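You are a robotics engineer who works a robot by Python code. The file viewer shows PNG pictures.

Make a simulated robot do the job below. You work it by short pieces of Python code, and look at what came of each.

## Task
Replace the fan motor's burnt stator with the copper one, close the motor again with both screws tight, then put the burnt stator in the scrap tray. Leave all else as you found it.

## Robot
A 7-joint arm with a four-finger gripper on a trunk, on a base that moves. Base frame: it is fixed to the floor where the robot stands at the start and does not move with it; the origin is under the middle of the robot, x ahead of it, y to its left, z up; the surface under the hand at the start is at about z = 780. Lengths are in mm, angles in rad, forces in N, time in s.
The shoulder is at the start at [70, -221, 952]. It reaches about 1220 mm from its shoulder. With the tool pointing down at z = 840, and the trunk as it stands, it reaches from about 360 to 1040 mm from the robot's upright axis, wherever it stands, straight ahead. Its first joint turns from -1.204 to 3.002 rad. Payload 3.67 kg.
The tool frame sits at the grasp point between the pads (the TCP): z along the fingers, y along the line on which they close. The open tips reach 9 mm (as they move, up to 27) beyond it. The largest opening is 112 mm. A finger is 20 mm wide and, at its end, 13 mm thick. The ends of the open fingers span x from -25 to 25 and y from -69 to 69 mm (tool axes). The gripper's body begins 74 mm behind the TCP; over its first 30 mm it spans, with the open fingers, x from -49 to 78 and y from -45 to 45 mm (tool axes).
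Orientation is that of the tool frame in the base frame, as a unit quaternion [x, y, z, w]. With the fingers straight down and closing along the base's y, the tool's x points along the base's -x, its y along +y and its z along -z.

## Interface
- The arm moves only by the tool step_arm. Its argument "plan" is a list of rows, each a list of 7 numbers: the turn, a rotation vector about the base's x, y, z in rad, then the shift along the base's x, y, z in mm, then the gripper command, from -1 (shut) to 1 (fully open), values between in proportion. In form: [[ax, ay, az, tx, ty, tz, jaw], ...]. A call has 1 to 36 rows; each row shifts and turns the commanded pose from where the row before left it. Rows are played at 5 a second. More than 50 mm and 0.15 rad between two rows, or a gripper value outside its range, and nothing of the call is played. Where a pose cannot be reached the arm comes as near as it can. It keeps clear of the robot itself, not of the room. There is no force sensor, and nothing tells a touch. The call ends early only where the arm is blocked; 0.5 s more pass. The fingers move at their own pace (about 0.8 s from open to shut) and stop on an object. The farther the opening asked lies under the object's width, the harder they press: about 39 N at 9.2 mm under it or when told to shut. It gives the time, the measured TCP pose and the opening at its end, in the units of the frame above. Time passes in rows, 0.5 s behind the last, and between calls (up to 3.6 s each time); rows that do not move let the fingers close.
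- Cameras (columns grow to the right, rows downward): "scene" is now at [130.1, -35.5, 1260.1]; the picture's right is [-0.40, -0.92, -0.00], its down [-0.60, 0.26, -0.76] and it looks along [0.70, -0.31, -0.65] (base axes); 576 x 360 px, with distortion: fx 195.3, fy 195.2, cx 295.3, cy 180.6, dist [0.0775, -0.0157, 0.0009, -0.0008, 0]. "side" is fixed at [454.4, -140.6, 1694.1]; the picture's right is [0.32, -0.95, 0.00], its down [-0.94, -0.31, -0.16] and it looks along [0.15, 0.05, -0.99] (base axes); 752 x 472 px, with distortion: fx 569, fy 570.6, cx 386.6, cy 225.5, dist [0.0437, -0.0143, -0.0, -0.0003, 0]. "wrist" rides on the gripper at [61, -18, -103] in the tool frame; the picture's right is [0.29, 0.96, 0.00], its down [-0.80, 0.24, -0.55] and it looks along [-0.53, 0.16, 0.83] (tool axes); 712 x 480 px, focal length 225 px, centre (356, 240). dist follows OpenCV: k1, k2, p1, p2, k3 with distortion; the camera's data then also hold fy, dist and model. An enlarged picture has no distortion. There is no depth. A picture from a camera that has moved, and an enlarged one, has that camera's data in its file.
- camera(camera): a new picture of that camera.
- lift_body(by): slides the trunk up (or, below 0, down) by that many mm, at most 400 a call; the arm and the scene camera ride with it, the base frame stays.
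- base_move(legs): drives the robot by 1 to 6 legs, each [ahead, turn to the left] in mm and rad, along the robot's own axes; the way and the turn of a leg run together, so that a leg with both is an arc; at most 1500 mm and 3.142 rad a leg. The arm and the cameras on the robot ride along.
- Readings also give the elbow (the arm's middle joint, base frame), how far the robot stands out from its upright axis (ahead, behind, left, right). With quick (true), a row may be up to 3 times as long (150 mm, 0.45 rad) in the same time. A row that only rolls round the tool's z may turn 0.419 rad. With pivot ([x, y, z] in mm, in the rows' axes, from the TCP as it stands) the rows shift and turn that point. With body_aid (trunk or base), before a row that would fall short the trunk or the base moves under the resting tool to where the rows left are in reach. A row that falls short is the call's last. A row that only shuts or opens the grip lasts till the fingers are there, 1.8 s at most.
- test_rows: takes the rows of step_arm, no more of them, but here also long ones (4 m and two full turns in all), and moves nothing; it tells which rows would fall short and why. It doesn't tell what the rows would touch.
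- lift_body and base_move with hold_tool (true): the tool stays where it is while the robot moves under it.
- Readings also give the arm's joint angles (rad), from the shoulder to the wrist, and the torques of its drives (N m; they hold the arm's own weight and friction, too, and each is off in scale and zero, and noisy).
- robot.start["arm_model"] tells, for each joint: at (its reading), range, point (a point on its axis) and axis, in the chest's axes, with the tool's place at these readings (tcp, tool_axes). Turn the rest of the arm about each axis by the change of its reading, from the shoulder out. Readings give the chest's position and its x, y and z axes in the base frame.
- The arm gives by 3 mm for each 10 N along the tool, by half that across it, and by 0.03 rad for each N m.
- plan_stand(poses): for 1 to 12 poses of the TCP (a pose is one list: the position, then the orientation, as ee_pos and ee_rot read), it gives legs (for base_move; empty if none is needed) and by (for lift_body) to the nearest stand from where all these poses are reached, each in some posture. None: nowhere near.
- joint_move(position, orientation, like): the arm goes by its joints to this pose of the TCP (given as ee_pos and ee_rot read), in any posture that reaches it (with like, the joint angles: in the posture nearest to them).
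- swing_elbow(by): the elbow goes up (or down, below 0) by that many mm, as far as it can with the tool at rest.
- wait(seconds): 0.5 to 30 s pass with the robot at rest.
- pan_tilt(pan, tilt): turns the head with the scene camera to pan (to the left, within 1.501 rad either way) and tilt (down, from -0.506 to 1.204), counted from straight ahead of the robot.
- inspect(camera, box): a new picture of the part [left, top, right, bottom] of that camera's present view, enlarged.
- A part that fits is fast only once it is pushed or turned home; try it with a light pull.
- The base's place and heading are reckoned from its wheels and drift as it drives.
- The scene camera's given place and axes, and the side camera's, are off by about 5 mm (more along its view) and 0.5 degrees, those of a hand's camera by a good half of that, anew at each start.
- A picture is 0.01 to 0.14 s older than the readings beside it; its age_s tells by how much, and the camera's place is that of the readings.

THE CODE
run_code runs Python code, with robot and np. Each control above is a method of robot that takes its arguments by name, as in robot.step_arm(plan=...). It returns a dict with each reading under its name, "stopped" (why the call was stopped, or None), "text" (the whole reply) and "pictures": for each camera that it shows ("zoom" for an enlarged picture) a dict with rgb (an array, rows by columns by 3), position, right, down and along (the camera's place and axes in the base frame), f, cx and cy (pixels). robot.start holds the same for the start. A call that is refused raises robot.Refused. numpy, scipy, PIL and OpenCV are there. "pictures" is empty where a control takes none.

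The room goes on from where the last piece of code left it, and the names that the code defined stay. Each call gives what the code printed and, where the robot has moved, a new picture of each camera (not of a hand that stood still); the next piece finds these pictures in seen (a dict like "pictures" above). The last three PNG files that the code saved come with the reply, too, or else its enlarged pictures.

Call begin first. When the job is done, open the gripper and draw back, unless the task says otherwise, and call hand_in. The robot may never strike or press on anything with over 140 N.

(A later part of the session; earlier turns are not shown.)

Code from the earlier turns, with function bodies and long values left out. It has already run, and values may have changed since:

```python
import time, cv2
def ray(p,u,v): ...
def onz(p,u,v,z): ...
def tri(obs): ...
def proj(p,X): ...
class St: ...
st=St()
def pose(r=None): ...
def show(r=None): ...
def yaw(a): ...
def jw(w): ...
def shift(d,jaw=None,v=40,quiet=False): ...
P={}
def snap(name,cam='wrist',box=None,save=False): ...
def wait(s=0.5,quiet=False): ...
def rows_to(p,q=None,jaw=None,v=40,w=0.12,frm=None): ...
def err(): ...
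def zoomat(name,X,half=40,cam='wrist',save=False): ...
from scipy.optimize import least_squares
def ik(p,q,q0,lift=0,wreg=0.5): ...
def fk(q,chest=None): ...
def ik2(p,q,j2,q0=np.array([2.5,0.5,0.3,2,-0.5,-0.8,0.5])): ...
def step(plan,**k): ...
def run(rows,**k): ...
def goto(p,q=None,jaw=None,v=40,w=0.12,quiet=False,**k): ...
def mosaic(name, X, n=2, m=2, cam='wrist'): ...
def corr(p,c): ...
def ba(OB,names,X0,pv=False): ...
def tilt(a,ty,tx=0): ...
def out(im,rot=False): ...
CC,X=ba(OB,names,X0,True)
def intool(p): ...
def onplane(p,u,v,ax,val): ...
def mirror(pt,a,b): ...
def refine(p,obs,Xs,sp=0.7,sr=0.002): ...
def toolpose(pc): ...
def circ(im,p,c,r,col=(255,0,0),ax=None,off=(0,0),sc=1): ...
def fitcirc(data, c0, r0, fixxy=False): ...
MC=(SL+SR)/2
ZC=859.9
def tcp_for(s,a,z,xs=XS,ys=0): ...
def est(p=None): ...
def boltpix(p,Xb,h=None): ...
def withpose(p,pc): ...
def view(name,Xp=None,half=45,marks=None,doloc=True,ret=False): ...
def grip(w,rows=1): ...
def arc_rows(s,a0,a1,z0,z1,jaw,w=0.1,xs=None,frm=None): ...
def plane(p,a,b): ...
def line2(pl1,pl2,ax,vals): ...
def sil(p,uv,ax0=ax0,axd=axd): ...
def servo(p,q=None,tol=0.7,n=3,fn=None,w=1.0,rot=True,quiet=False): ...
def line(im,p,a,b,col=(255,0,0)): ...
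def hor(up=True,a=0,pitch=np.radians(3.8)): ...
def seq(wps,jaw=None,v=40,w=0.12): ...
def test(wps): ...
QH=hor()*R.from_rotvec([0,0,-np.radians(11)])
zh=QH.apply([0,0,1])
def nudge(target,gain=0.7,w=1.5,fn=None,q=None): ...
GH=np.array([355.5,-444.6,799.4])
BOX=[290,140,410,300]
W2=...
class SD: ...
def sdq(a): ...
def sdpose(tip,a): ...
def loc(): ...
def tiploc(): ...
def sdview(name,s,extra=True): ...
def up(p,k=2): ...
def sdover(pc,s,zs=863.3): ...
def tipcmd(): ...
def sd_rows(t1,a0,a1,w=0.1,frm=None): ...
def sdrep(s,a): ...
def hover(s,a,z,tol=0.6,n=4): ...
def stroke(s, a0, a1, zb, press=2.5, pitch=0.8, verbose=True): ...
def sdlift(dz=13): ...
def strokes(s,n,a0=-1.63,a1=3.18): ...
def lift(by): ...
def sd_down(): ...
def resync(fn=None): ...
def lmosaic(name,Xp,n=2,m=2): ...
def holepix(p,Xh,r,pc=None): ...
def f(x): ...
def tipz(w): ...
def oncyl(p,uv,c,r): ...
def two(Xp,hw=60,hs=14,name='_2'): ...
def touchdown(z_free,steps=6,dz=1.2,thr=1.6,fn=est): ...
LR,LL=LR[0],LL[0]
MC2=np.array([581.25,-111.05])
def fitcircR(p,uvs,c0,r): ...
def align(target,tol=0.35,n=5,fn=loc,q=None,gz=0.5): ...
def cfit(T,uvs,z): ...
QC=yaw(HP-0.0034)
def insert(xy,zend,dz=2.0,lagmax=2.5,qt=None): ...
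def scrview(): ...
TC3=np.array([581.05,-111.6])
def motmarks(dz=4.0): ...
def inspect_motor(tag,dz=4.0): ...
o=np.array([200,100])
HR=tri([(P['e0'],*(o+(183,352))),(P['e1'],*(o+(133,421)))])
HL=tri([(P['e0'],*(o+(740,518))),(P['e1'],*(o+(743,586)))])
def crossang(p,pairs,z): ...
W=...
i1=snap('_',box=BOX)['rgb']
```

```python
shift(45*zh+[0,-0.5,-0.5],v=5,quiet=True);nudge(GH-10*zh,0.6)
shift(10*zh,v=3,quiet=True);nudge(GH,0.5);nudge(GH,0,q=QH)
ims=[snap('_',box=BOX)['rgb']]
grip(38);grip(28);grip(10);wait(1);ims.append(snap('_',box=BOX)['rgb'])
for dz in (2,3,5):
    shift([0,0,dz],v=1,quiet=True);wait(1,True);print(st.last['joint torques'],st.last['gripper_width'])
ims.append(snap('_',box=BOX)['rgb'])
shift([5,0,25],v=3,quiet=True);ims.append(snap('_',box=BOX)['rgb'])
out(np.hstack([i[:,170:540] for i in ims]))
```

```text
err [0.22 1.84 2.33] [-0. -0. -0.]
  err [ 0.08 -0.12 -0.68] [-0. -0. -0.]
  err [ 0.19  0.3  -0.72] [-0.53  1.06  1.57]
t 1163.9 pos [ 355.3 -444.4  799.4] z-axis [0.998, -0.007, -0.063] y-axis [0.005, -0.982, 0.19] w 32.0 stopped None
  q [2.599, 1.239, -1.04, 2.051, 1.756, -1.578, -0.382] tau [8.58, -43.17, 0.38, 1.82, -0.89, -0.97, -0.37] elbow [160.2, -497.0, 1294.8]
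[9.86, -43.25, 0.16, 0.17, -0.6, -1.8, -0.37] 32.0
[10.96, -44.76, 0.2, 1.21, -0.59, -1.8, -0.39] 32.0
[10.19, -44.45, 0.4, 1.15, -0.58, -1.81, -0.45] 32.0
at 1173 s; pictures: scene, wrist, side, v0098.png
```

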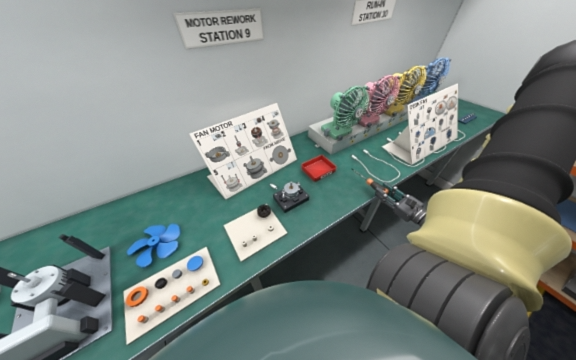

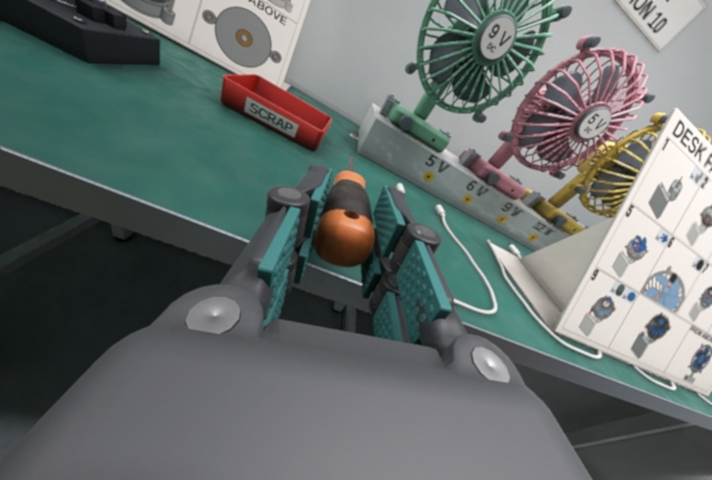

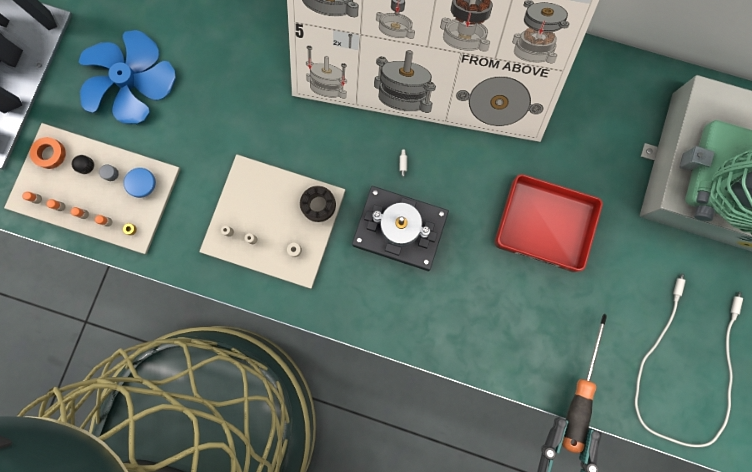

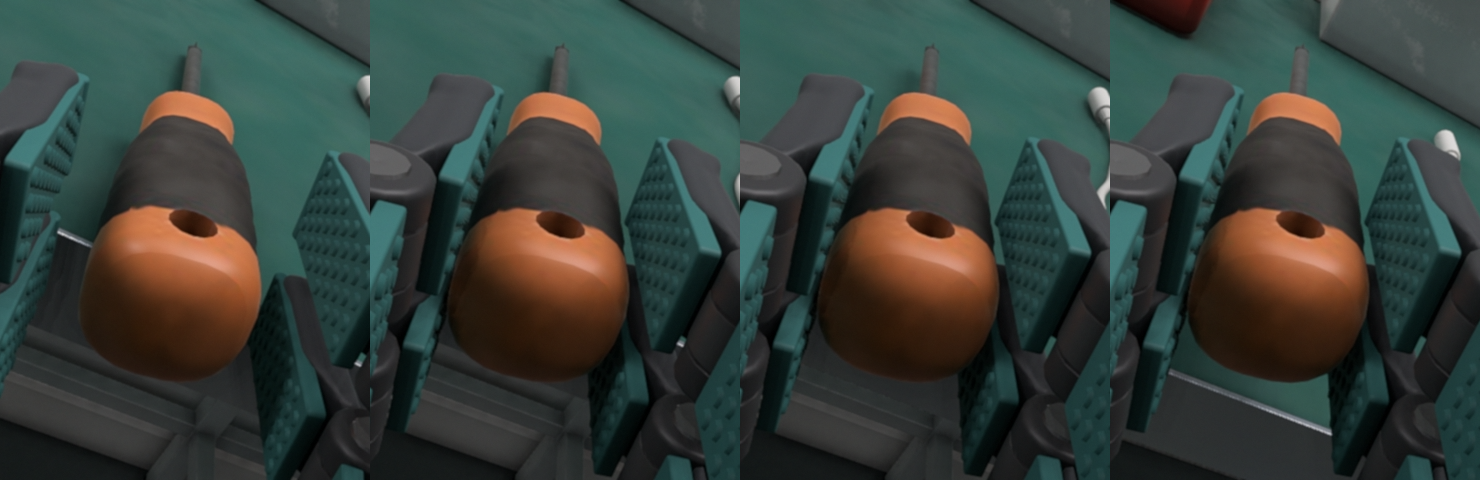

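```python
goto(*W2[0],v=10,w=0.06,quiet=True);goto(*W2[1],v=12,w=0.06,quiet=True);goto(*W2[2],v=12,w=0.07,quiet=True);goto(*W2[3],v=15,w=0.1,quiet=True)
lift(70)
goto([560,-220,1100],yaw(0),v=15,w=0.1);wait(1,True)
r=robot.swing_elbow(by=-100 if st.last['joint angles'][1]<0.3 else -40);st.last=r;wait(1.5);resync()
SD.a=0;SD.off={}
SRd=np.array([581.25,-148.65]);SLd=np.array([580.55,-73.2])
goto(*sdpose(np.r_[SRd+[6,0],900],0),v=8,quiet=True);wait(1.5,True);resync(loc)
d=hover(SRd,0.0,875);print(d,st.k)
im=sdview('u0',SRd);out(im);out(sdover(P['u0'],SRd,867.5)[100:900,150:950])
```

```text
err pos [-0.7  3.1  2.1] rot(mrad) [ 1.46 -1.36 -7.12]
t 1190.3 pos [ 557.9 -217.  1101.1] z-axis [-0.002, 0.006, -1.0] y-axis [0.0, 1.0, 0.006] w 32.0 stopped None
  q [2.695, 0.07, -0.473, 2.142, 0.264, -0.59, -0.665] tau [29.87, -14.54, -0.85, -10.35, -0.2, -0.02, -0.4] elbow [320.5, -43.1, 1707.2]
t 1195.4 pos [ 557.  -216.8 1100.5] z-axis [-0.006, 0.004, -1.0] y-axis [0.004, 1.0, 0.004] w 32.0 stopped None
  q [2.901, 0.733, -0.099, 2.142, -0.946, -0.876, 0.415] tau [24.57, -31.63, 7.68, -9.53, -0.25, -0.12, -0.32] elbow [197.5, -342.6, 1613.8]
resync [-2.77  3.81  0.7 ]
resync [ 1.58 -1.37  0.87]
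[ 0.12 -0.35 -0.2 ] ('ABCD', 0.2)
at 1204 s; pictures: scene, wrist, side, v0099.png, v0100.png
```

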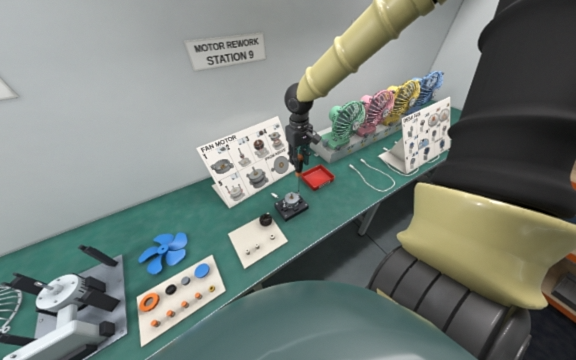

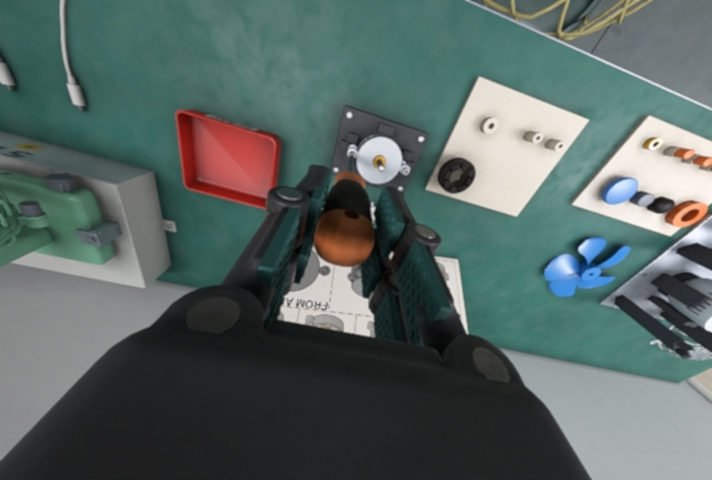

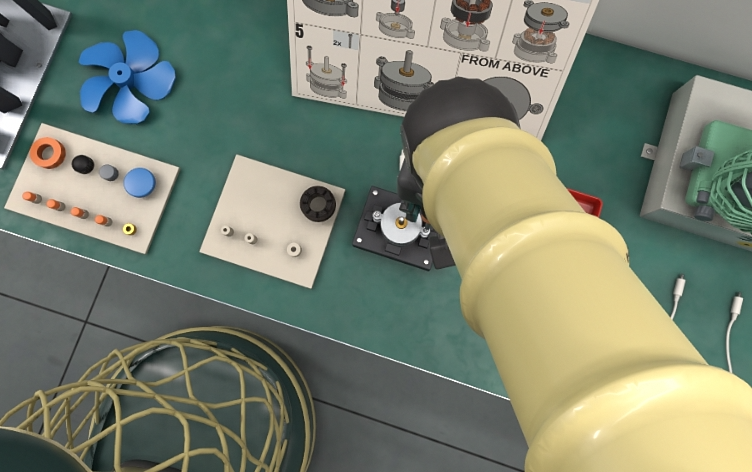

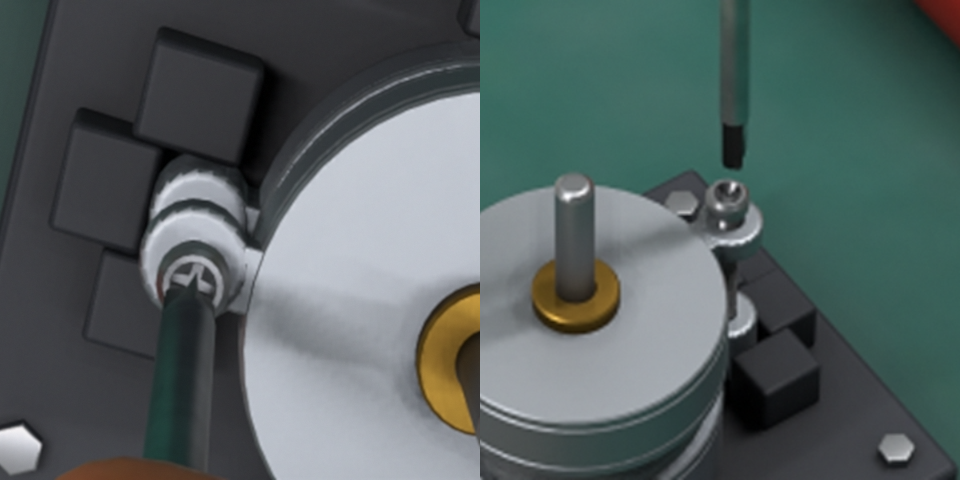

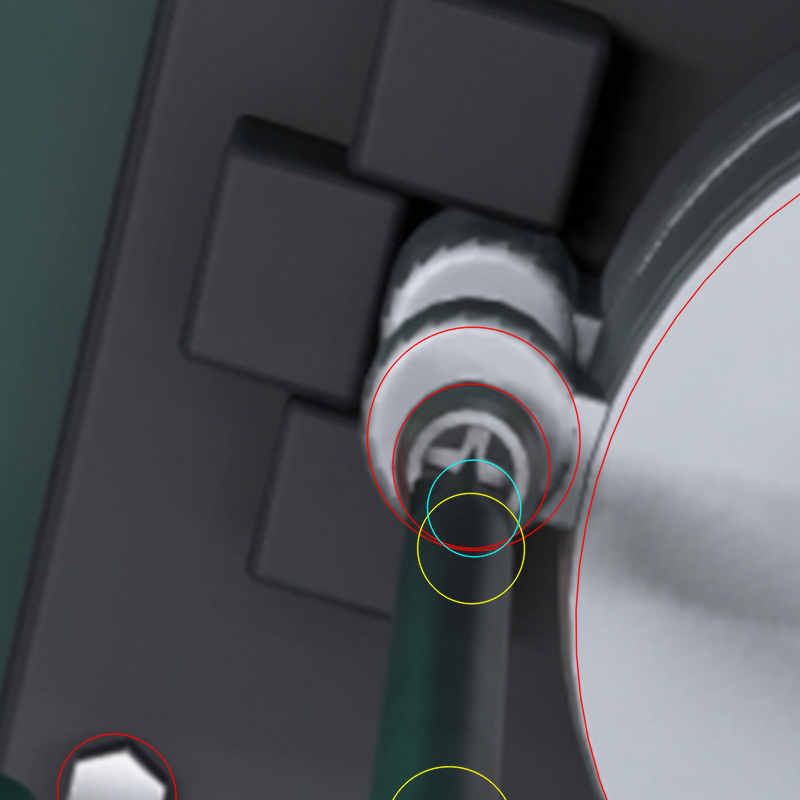

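```python
SD.tip=np.array([-2.3,1.95,193.5]);SD.base=np.array([-0.5,0.3,10.]);SD.off={}
def headpic(s,z=866):
    sc=zoomat('_s',np.r_[s,z],10,'scene');return cv2.resize(sc['rgb'],(768,480),interpolation=cv2.INTER_CUBIC)[60:420,260:510]
def strokes_in(s,n,a0=3.17,a1=-1.64):
    ims=[]
    for i in range(n):
        t0,t1=stroke(s,a0,a1,SD.zb,press=2.8)
        SD.zb=0.5*(SD.zb-0.6)+0.5*(t1[2]+t0[2]-0.6)/2
        ims.append(headpic(s));sdlift()
    out(np.hstack(ims));print('zb',SD.zb)
SD.zb=863.2
strokes_in(SRd,3)
```

```text
hover [-0.49 -0.2 ] seat [ -0.64  -0.89 863.02] end [  0.96   1.84 862.66] cmdz 859.8 ('ABCD', 0.18) tau7 -0.47 w 32.0 j2 0.351
hover [ 0.07 -0.13] seat [ -0.33  -0.2  866.08] end [  1.31   2.74 862.54] cmdz 859.2 ('ABCD', 0.25) tau7 -0.35 w 32.0 j2 0.394
hover [-0.09  0.23] seat [ -0.67  -1.19 862.11] end [  1.04   3.21 861.15] cmdz 859.6 ('ABCD', 0.19) tau7 -0.27 w 32.0 j2 0.438
zb 861.860149658316
at 1274 s; pictures: scene, wrist, side, v0101.png
```

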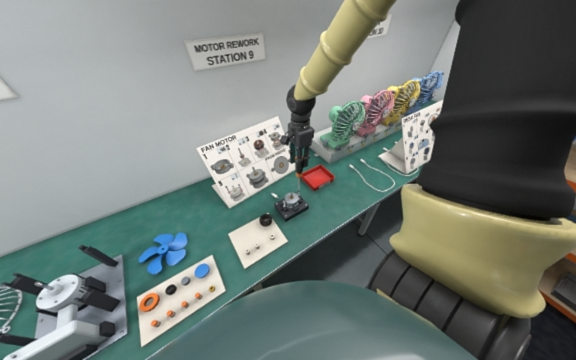

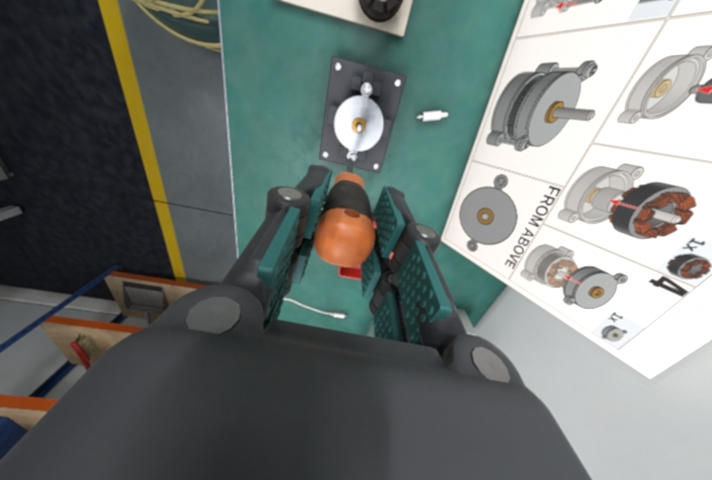

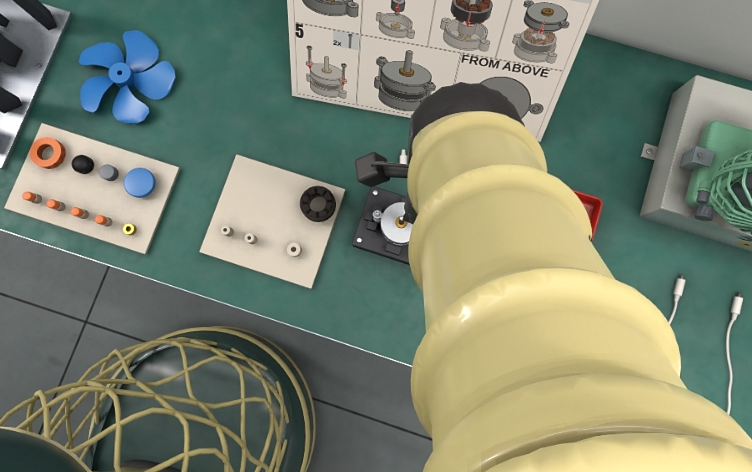

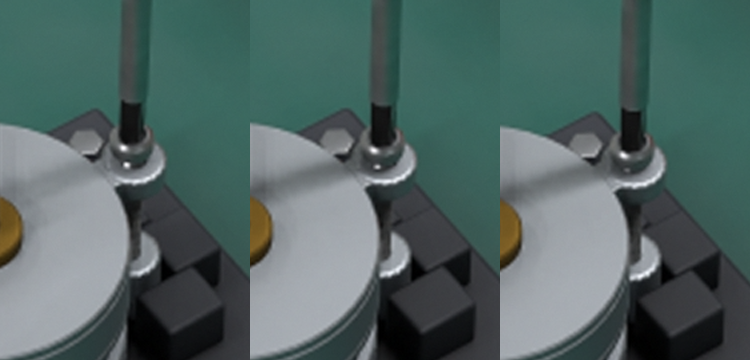

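```python
import inspect as _i
print(SD.tip,SD.a,SD.zb,getattr(SD,'off',None),SRd,SLd)
print(tipcmd())
```

```text
[ -2.3    1.95 193.5 ] -1.64 861.860149658316 {(-149, 3.2): array([-0.63, -0.26, -0.99])} [ 581.25 -148.65] [580.55 -73.2 ]
[ 580.55 -147.15  872.58]
at 1274 s; pictures: none, as the robot has not moved
```

```python
wait(1,True);t=sdrep(SRd,SD.a)
out(sdview('chk',SRd));out(sdover(P['chk'],SRd,861.5))
```

```text
a -1.64 tip [ -1.3    3.04 873.22] cmd [ -0.7    1.5  872.58] drot [ 7.75  0.47 -1.54] ('ABCD', 0.14) tau [-9.54, -0.24, 0.03, -0.36] w 32.0 j2,j7 0.435 1.904
at 1275 s; pictures: scene, wrist, side, v0102.png, v0103.png
```

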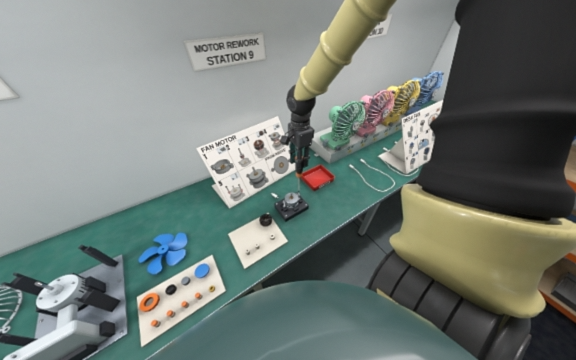

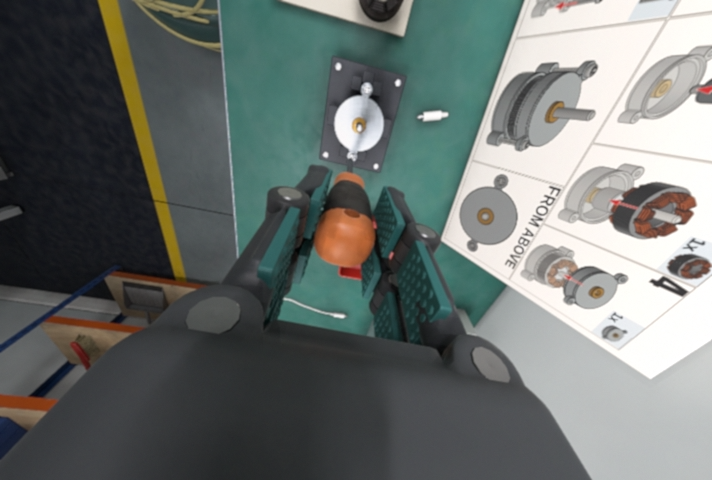

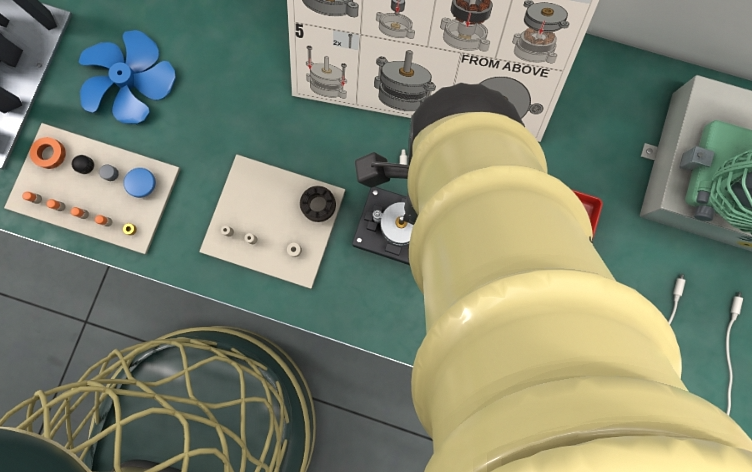

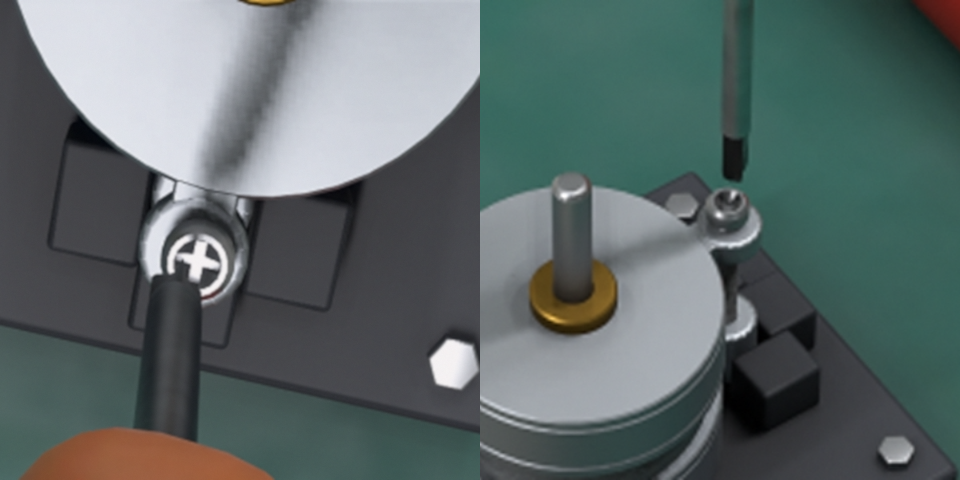

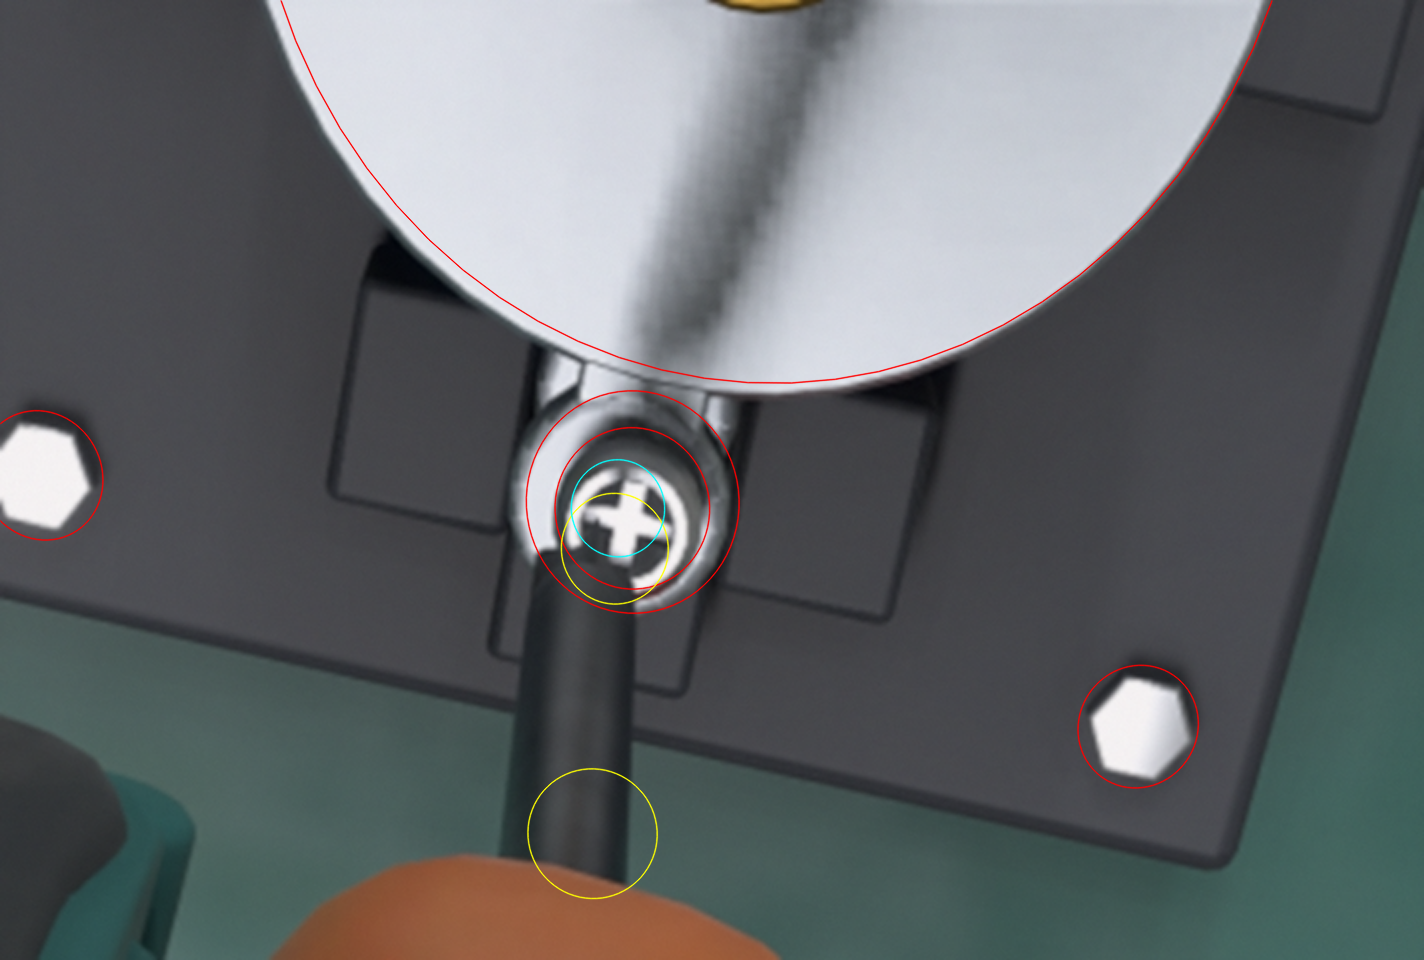

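```python
print(SD.base, {k:X[k] for k in 'ABCD'})
REC=[]
def rec_tip():
    wait(1.0,True);e,q,k,m=loc();t=e+q.apply(SD.tip)
    sc=zoomat('_s',np.r_[SRd,868],28,'scene')
    REC.append((e,q,sc));print(SD.a,t,k,m,proj(sc,t))
    return sc['rgb']
ims=[rec_tip()]
for a in [-0.04,1.57,3.17]:
    run(sd_rows(np.r_[SRd,875],SD.a,a,0.145));SD.a=a;ims.append(rec_tip())
print(ims[0].shape)
out(np.vstack([np.hstack(ims[:2]),np.hstack(ims[2:])]))
```

```text
[-0.5  0.3 10. ] {'A': array([ 542.11, -165.39,  815.02]), 'B': array([541.01, -55.98, 814.36]), 'C': array([620.43, -55.61, 814.89]), 'D': array([ 621.23, -164.85,  814.76])}
-1.64 [ 579.96 -145.59  873.22] ABCD 0.14 [285.15 179.04]
-0.04 [ 579.88 -149.46  874.82] ABCD 0.2 [289.75 173.75]
1.57 [ 580.83 -150.83  875.81] AD 0.16 [290.31 171.57]
3.17 [ 581.93 -148.91  875.97] BCD 0.11 [287.32 172.44]
(358, 576, 3)
at 1289 s; pictures: scene, wrist, side, v0104.png
```

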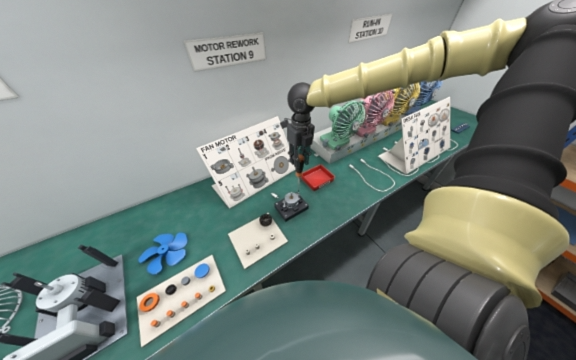

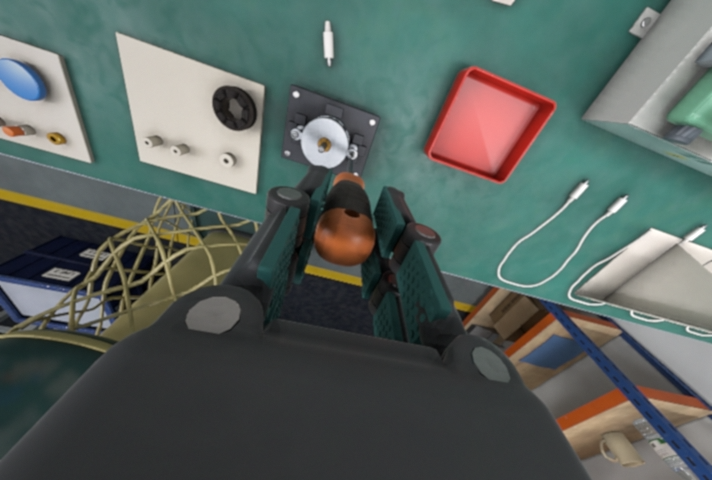

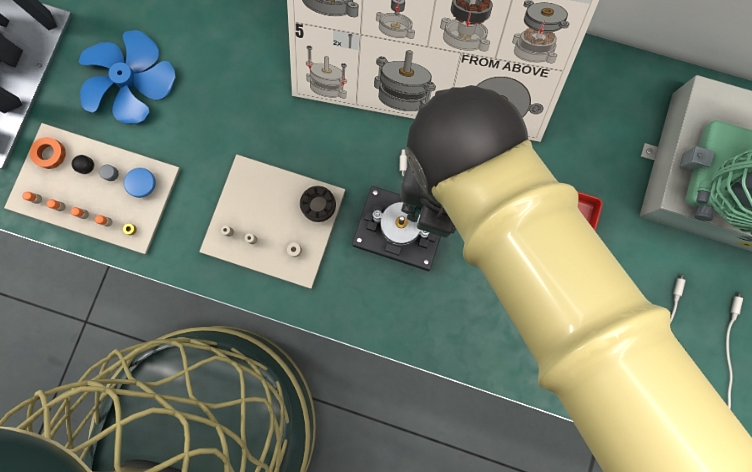

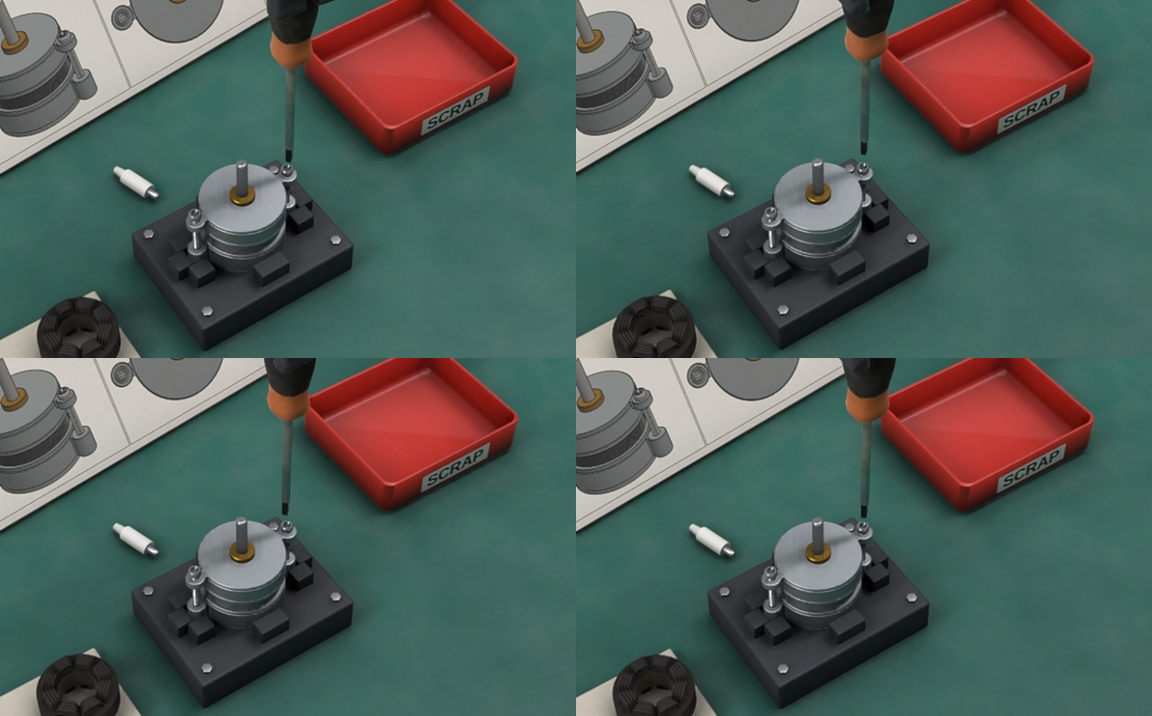

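```python
def blob(g,uv,h=8):
    u,v=np.round(uv).astype(int);c=g[v-h:v+h+1,u-h:u+h+1];bg=np.median(c);w=np.clip(c-bg-20,0,60)
    ys,xs=np.mgrid[v-h:v+h+1,u-h:u+h+1];return np.array([(xs*w).sum(),(ys*w).sum()])/w.sum()
def screg(sc):
    g=sc['rgb'].astype(float).mean(2);d=[]
    for k in 'ABC':
        uv=proj(sc,X[k]);b=blob(g,uv,12);b=blob(g,b,7);d.append(b-uv)
    d=np.array(d);q=dict(sc);q['cx']=sc['cx']+d[:,0].mean();q['cy']=sc['cy']+d[:,1].mean();return q,d
ims=[]
for e,q,sc in REC:
    s2,d=screg(sc);print(d.ravel())
    u=up(s2,5);im=u['rgb'].copy();t=e+q.apply(SD.tip)
    circ(im,u,t,2.7,(0,255,255));circ(im,u,t+[0,0,13.5],3,(255,255,0));circ(im,u,np.r_[SRd,ZC],6.5);circ(im,u,np.r_[MC2,896],4)
    c=proj(u,np.r_[SRd,874]).astype(int);ims.append(im[c[1]-250:c[1]+200,c[0]-270:c[0]+100]);print(proj(u,t)-c+[270,250],u['f']/np.linalg.norm(t-u['position']))
out(np.hstack(ims))
```

```text
[ -0.44 -12.63  -1.96 -13.3   -3.04 -13.69]
[257.66 269.17] 7.0586189261231915
[ -0.44 -12.81  -2.01 -13.01  -3.07 -13.81]
[280.51 250.68] 7.069303888821132
[ -0.26 -12.91  -1.9  -13.43  -2.98 -13.73]
[285.01 237.1 ] 7.064956854710776
[ -0.38 -12.93  -2.01 -13.35  -2.96 -13.79]
[269.68 237.43] 7.061983964814982
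at 1289 s; pictures: v0105.png
```

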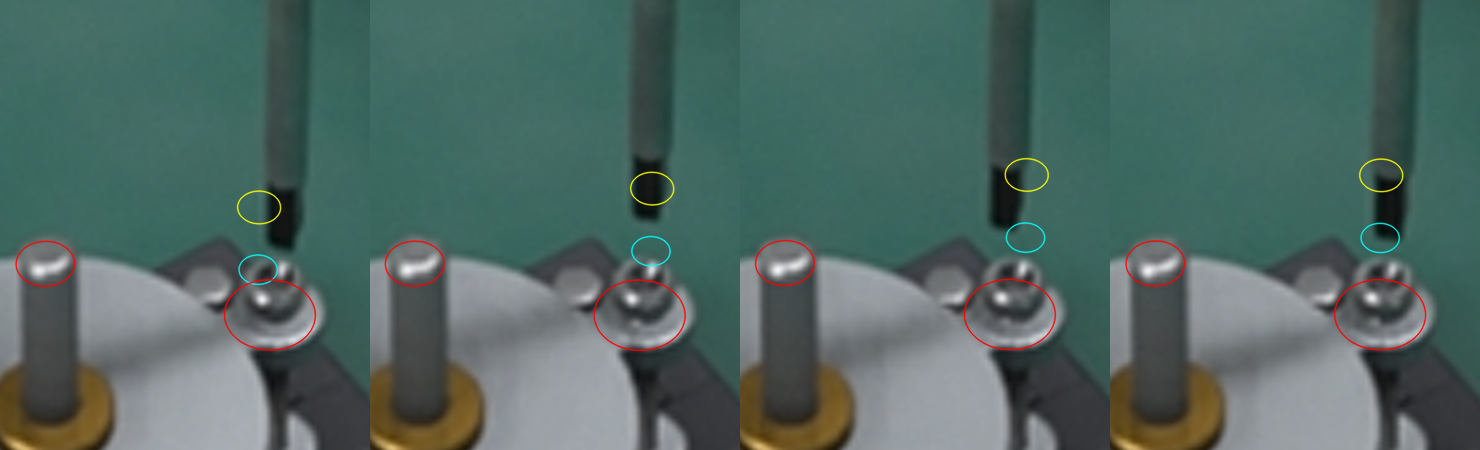

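```python
obs=np.array([[285,188],[282.5,160],[270,168],[283,178]],float)
def fres(v):
    r=[]
    for (e,q,sc),o in zip(REC,obs):
        u=up(screg(sc)[0],5);c=proj(u,np.r_[SRd,874]).astype(int)
        r+=list(proj(u,e+q.apply([v[0],v[1],180.]))-c+[270,250]+v[2:4]-o)
    return np.array(r)
s_=least_squares(fres,[-2.3,1.95,0,0]);print(s_.x,s_.fun)
print([k for k in P])
print([ (k,P[k]['rgb'].shape,round(P[k]['f'])) for k in list(P)[-25:]])
```

```text
[ -5.08   1.03   5.25 -12.62] [ 0.33  2.13 -1.72 -0.46  0.53 -1.34  0.86 -0.32]
['a1', 'a1z', 'a1t', '_tmp', 'm0', 'left', '_t', 'c0', 'c1', 'c2', 'c3', 'c4', 'c5', 'c6', 'c7', 'c8', 'c9', 'c10', 'f20', 'f20s', 'g0', '_s', '_f', '_b', '_e', 'g1', 'g2', 'g3', 'g4', 'g5', 's0', 's0f', 's0m', 's1f', 's1m', 's1t', 's2m', 's2n', 'h0', 'h1', 'h2', 'h3', 'e0', 'h4', 'h5', 'h6', 'e1', 'e1t', 'e2', 'h7', 'h8', 'h9', 'h10', '_', 't0', 't1', 'u0', 'u1', 'u2', 'u3', '_u', 'sd_side1', 'm1', 'k0', 'k1', 'k2', 'k3', 'k4', 'm2', '_2', 'refcover', 'b0', 'b1', 'refst', 'n0', 'n1', 'n2', 'n3', 'n4', 'n5', 'd0', 'd1', 'cv0', 'cv1', 'cv2', '_a', 'chk']
[('m1', (480, 712, 3), 898), ('k0', (960, 1424, 3), 1331), ('k1', (960, 1424, 3), 1331), ('k2', (1440, 2136, 3), 1331), ('k3', (1440, 2136, 3), 1331), ('k4', (1440, 2136, 3), 1331), ('m2', (960, 1424, 3), 1331), ('_2', (480, 712, 3), 634), ('refcover', (480, 712, 3), 634), ('b0', (960, 1424, 3), 1331), ('b1', (960, 1424, 3), 1331), ('refst', (480, 712, 3), 634), ('n0', (960, 1424, 3), 1331), ('n1', (960, 1424, 3), 1331), ('n2', (480, 712, 3), 634), ('n3', (480, 712, 3), 634), ('n4', (960, 1424, 3), 1331), ('n5', (960, 1424, 3), 1331), ('d0', (960, 1424, 3), 1331), ('d1', (960, 1424, 3), 1331), ('cv0', (960, 1424, 3), 1331), ('cv1', (480, 712, 3), 634), ('cv2', (960, 1424, 3), 1331), ('_a', (480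, 712, 3), 1925), ('chk', (480, 712, 3), 2450)]
at 1289 s; pictures: none, as the robot has not moved
```

```python
SD.tip=np.array([-5.44,1.09,193.5]);SD.off={}
im=sdover(P['chk'],SRd,861.5)
T=intool(up(P['chk']));ax=(SD.tip-SD.base)/np.linalg.norm(SD.tip-SD.base)
circ(im,T,SD.tip-18.5*ax,3,(0,255,0))
out(im[300:960,300:900])
p=snap('hd',box=[290,140,410,280]);T=intool(p);im=p['rgb'].copy()
for z,r in [(0,15),(20,15.5),(95,10.5),(105,9)]: circ(im,T,SD.base+ax*(z-10),r,(255,255,0))
out(im)
```

```text
at 1289 s; pictures: v0106.png, v0107.png
```

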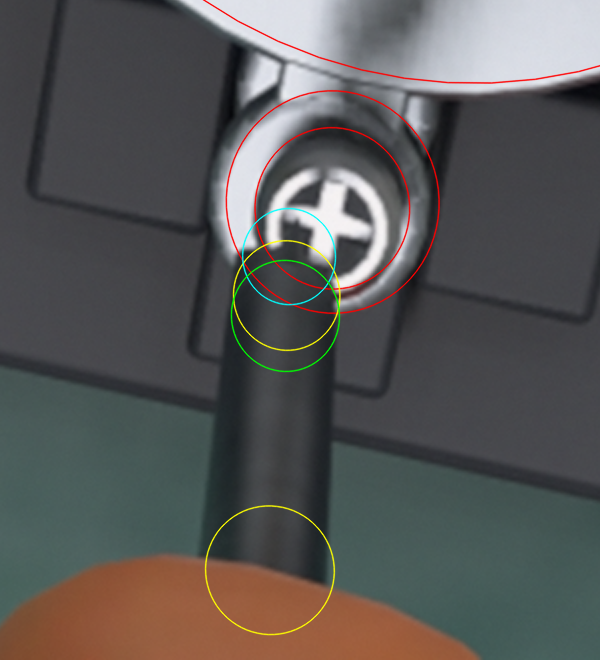

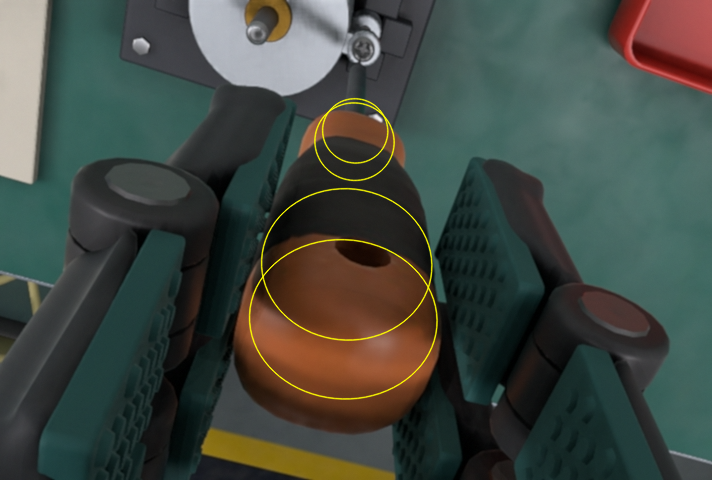

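```python
SRd=np.array([580.7,-148.9]);SLd0=SLd.copy()
def tau7(n=1):
    v=[st.last['joint torques'][6]]
    for i in range(n-1): v.append(robot.wait(seconds=0.5)['joint torques'][6])
    return float(np.mean(v))
def seat(s,a0,zb,press=2.8):
    d=hover(s,a0,zb+8)
    assert np.linalg.norm(d[:2])<1.3,d
    shift([0,0,-8-press+d[2]*0.5],v=1.8,quiet=True);t0,_=tiploc()
    print('hover',d[:2],'seat',t0-np.r_[s,0],'cmd',tipcmd()-np.r_[s,0],st.k)
    if np.linalg.norm(t0[:2]-s)>2.0: raise RuntimeError(f'not seated {t0}')
    return t0
def turn_in(s,a1,lim=-0.05,seg=0.29,endoff=(0.4,-0.8),pitch=0.8):
    a0=SD.a;n=int(np.ceil(abs(a1-a0)/seg));t0=tipcmd();T=[]
    te=np.r_[s+endoff,t0[2]+pitch*(a1-a0)/2/np.pi];hit=False
    for i in range(1,n+1):
        a=a0+(a1-a0)*i/n
        run(sd_rows(t0+(te-t0)*i/n,SD.a,a,0.146));SD.a=a
        v=tau7()
        if v>lim: v=tau7(3)
        T.append(round(v,2))
        if v>lim: hit=True;break
    t1,q=tiploc();print('  tau',T,'a %.2f'%SD.a,'end',t1-np.r_[s,0],'cmdz %.1f'%tipcmd()[2],st.k,'w',st.last['gripper_width'],'HIT' if hit else '')
    return hit,t1
t0=seat(SRd,3.17,861.2)
i0=headpic(SRd)
hit,t1=turn_in(SRd,-1.64)
out(np.hstack([i0,headpic(SRd)]))
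out(sdview('chk',SRd));out(sdover(P['chk'],SRd,861.5))
```

```text
hover [ 0.13 -0.45] seat [  1.24  -0.25 861.08] cmd [  0.83   1.5  857.77] ('BCD', 0.09)
  tau [-0.59, -0.36, -0.45, -0.36, -0.39, -0.49, -0.32, -0.34, -0.29, -0.25, -0.39, -0.35, -0.41, -0.27, -0.36, -0.29, -0.43] a -1.64 end [  0.48   0.66 859.91] cmdz 857.2 ('ABCD', 0.14) w 32.0
at 1310 s; pictures: scene, wrist, side, v0108.png, v0109.png, v0110.png
```

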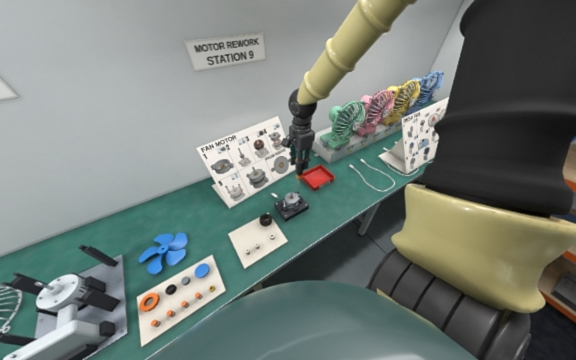

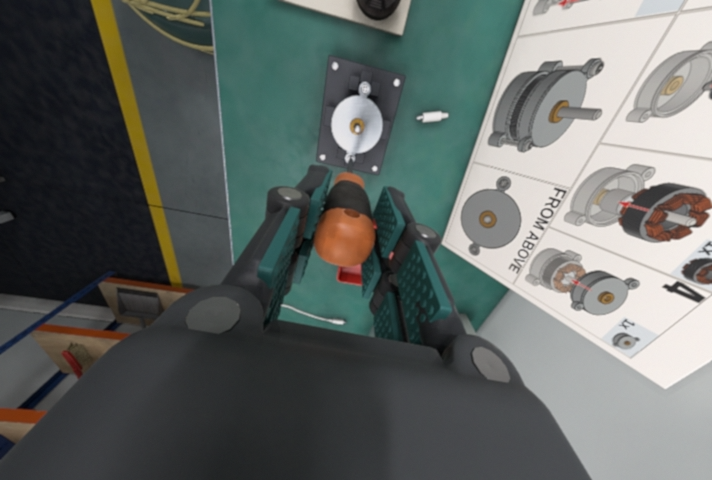

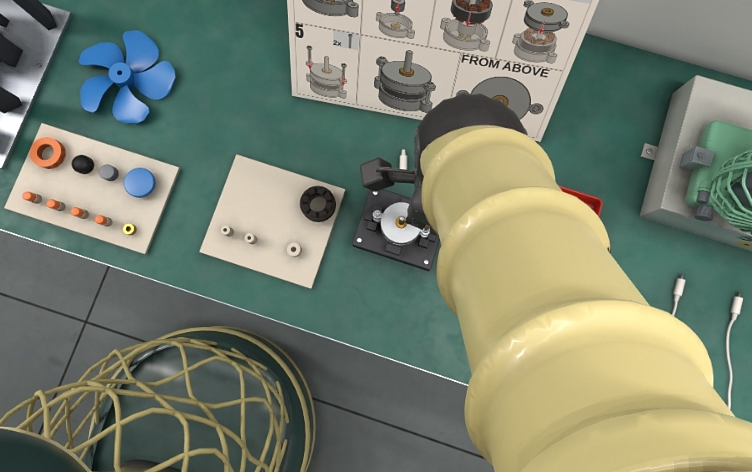

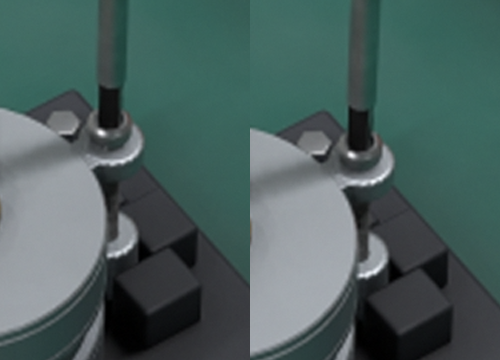

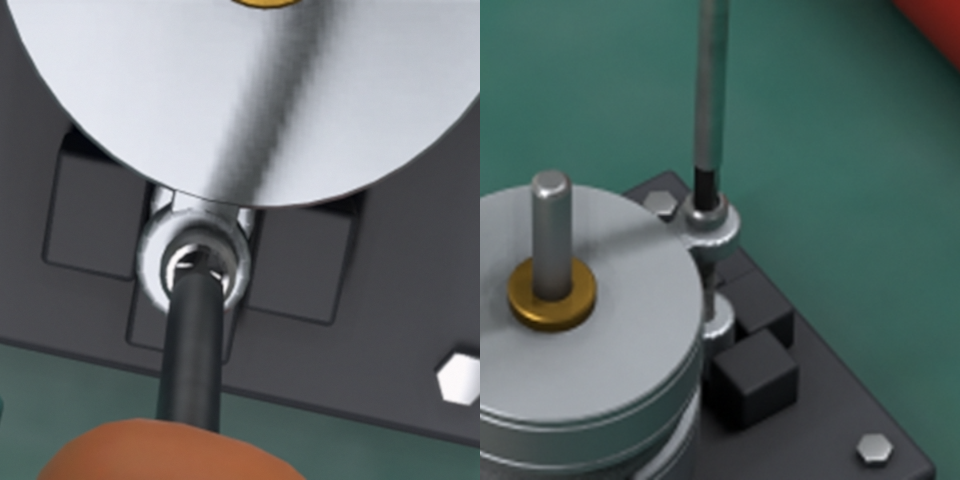

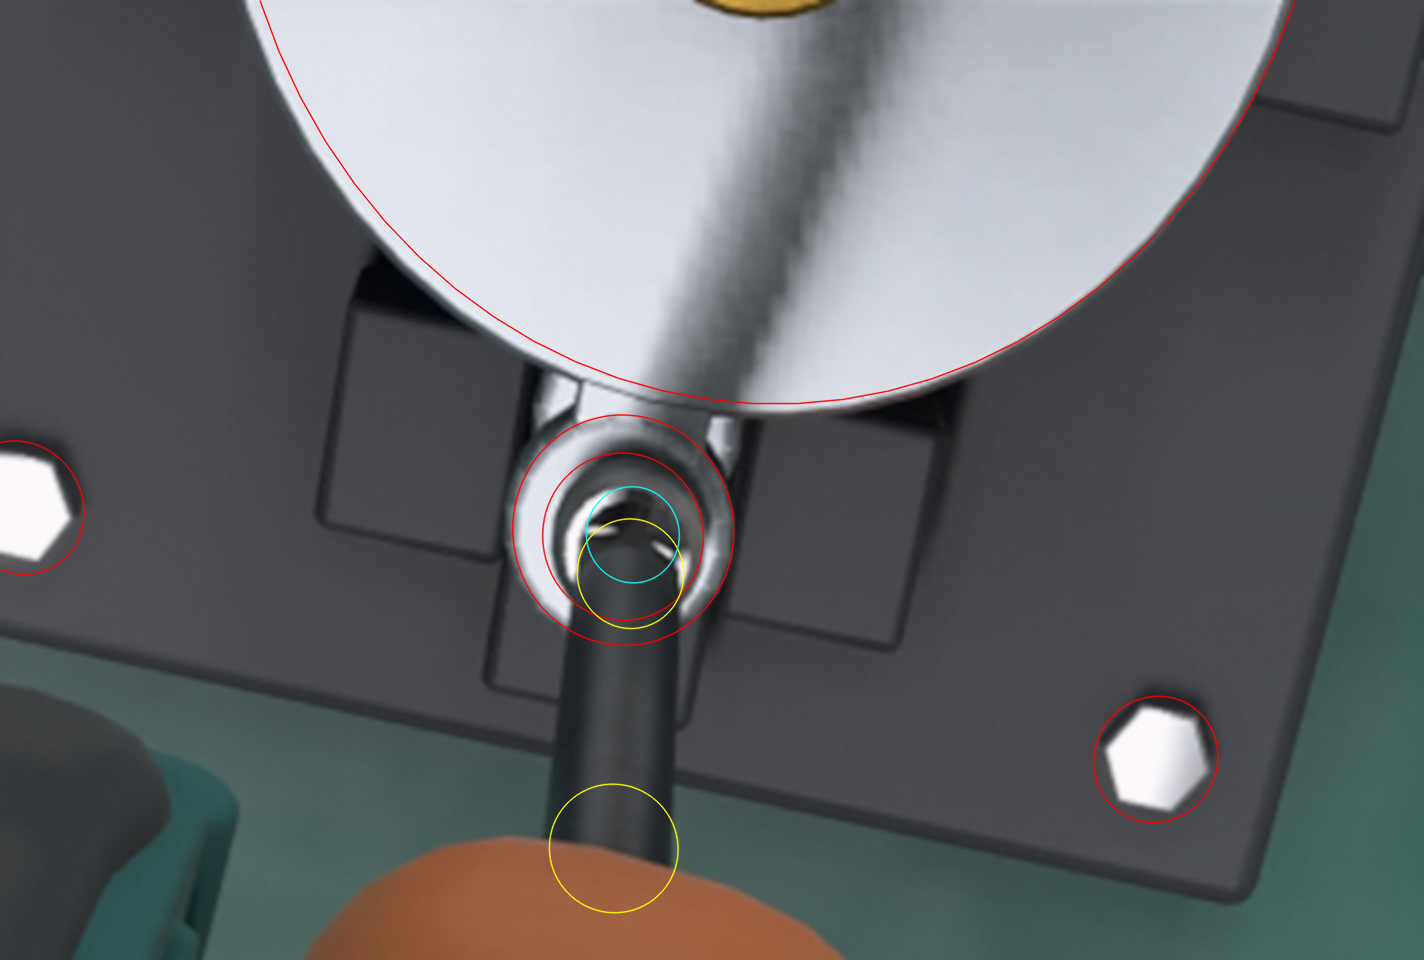

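```python
SD.zb=860.2
def more(s,n,a0=3.17,a1=-1.64):
    ims=[];hit=False
    for i in range(n):
        sdlift();t0=seat(s,a0,SD.zb);hit,t1=turn_in(s,a1)
        SD.zb=0.5*(SD.zb-0.6)+0.5*(t1[2]+t0[2]-0.6)/2
        ims.append(headpic(s))
        if hit: break
    out(np.hstack(ims));print('zb',SD.zb);return hit
more(SRd,2)
```

```text
hover [-0.01 -0.35] seat [  0.25   0.18 860.56] cmd [ -0.17   1.8  856.57] ('BCD', 0.09)
  tau [-0.19, -0.39, -0.34, -0.38, -0.28, -0.33, -0.52, -0.54, -0.37, -0.48, -0.44, -0.35, -0.33, -0.45, -0.35, -0.44, -0.28] a -1.64 end [  0.12  -0.64 859.78] cmdz 856.0 ('ABCD', 0.15) w 32.0 
hover [ 0.03 -0.35] seat [ -0.17   0.27 860.31] cmd [ -0.18   1.55 855.65] ('BCD', 0.16)
  tau [-0.45, -0.35, -0.38, -0.53, -0.62, -0.49, -0.24, -0.35, -0.42, -0.49, -0.49, -0.38, -0.37, -0.39, -0.27, -0.51, -0.31] a -1.64 end [  0.37   1.04 859.14] cmdz 855.0 ('ABCD', 0.16) w 32.0 
zb 859.2810350235815
at 1367 s; pictures: scene, wrist, side, v0111.png
```

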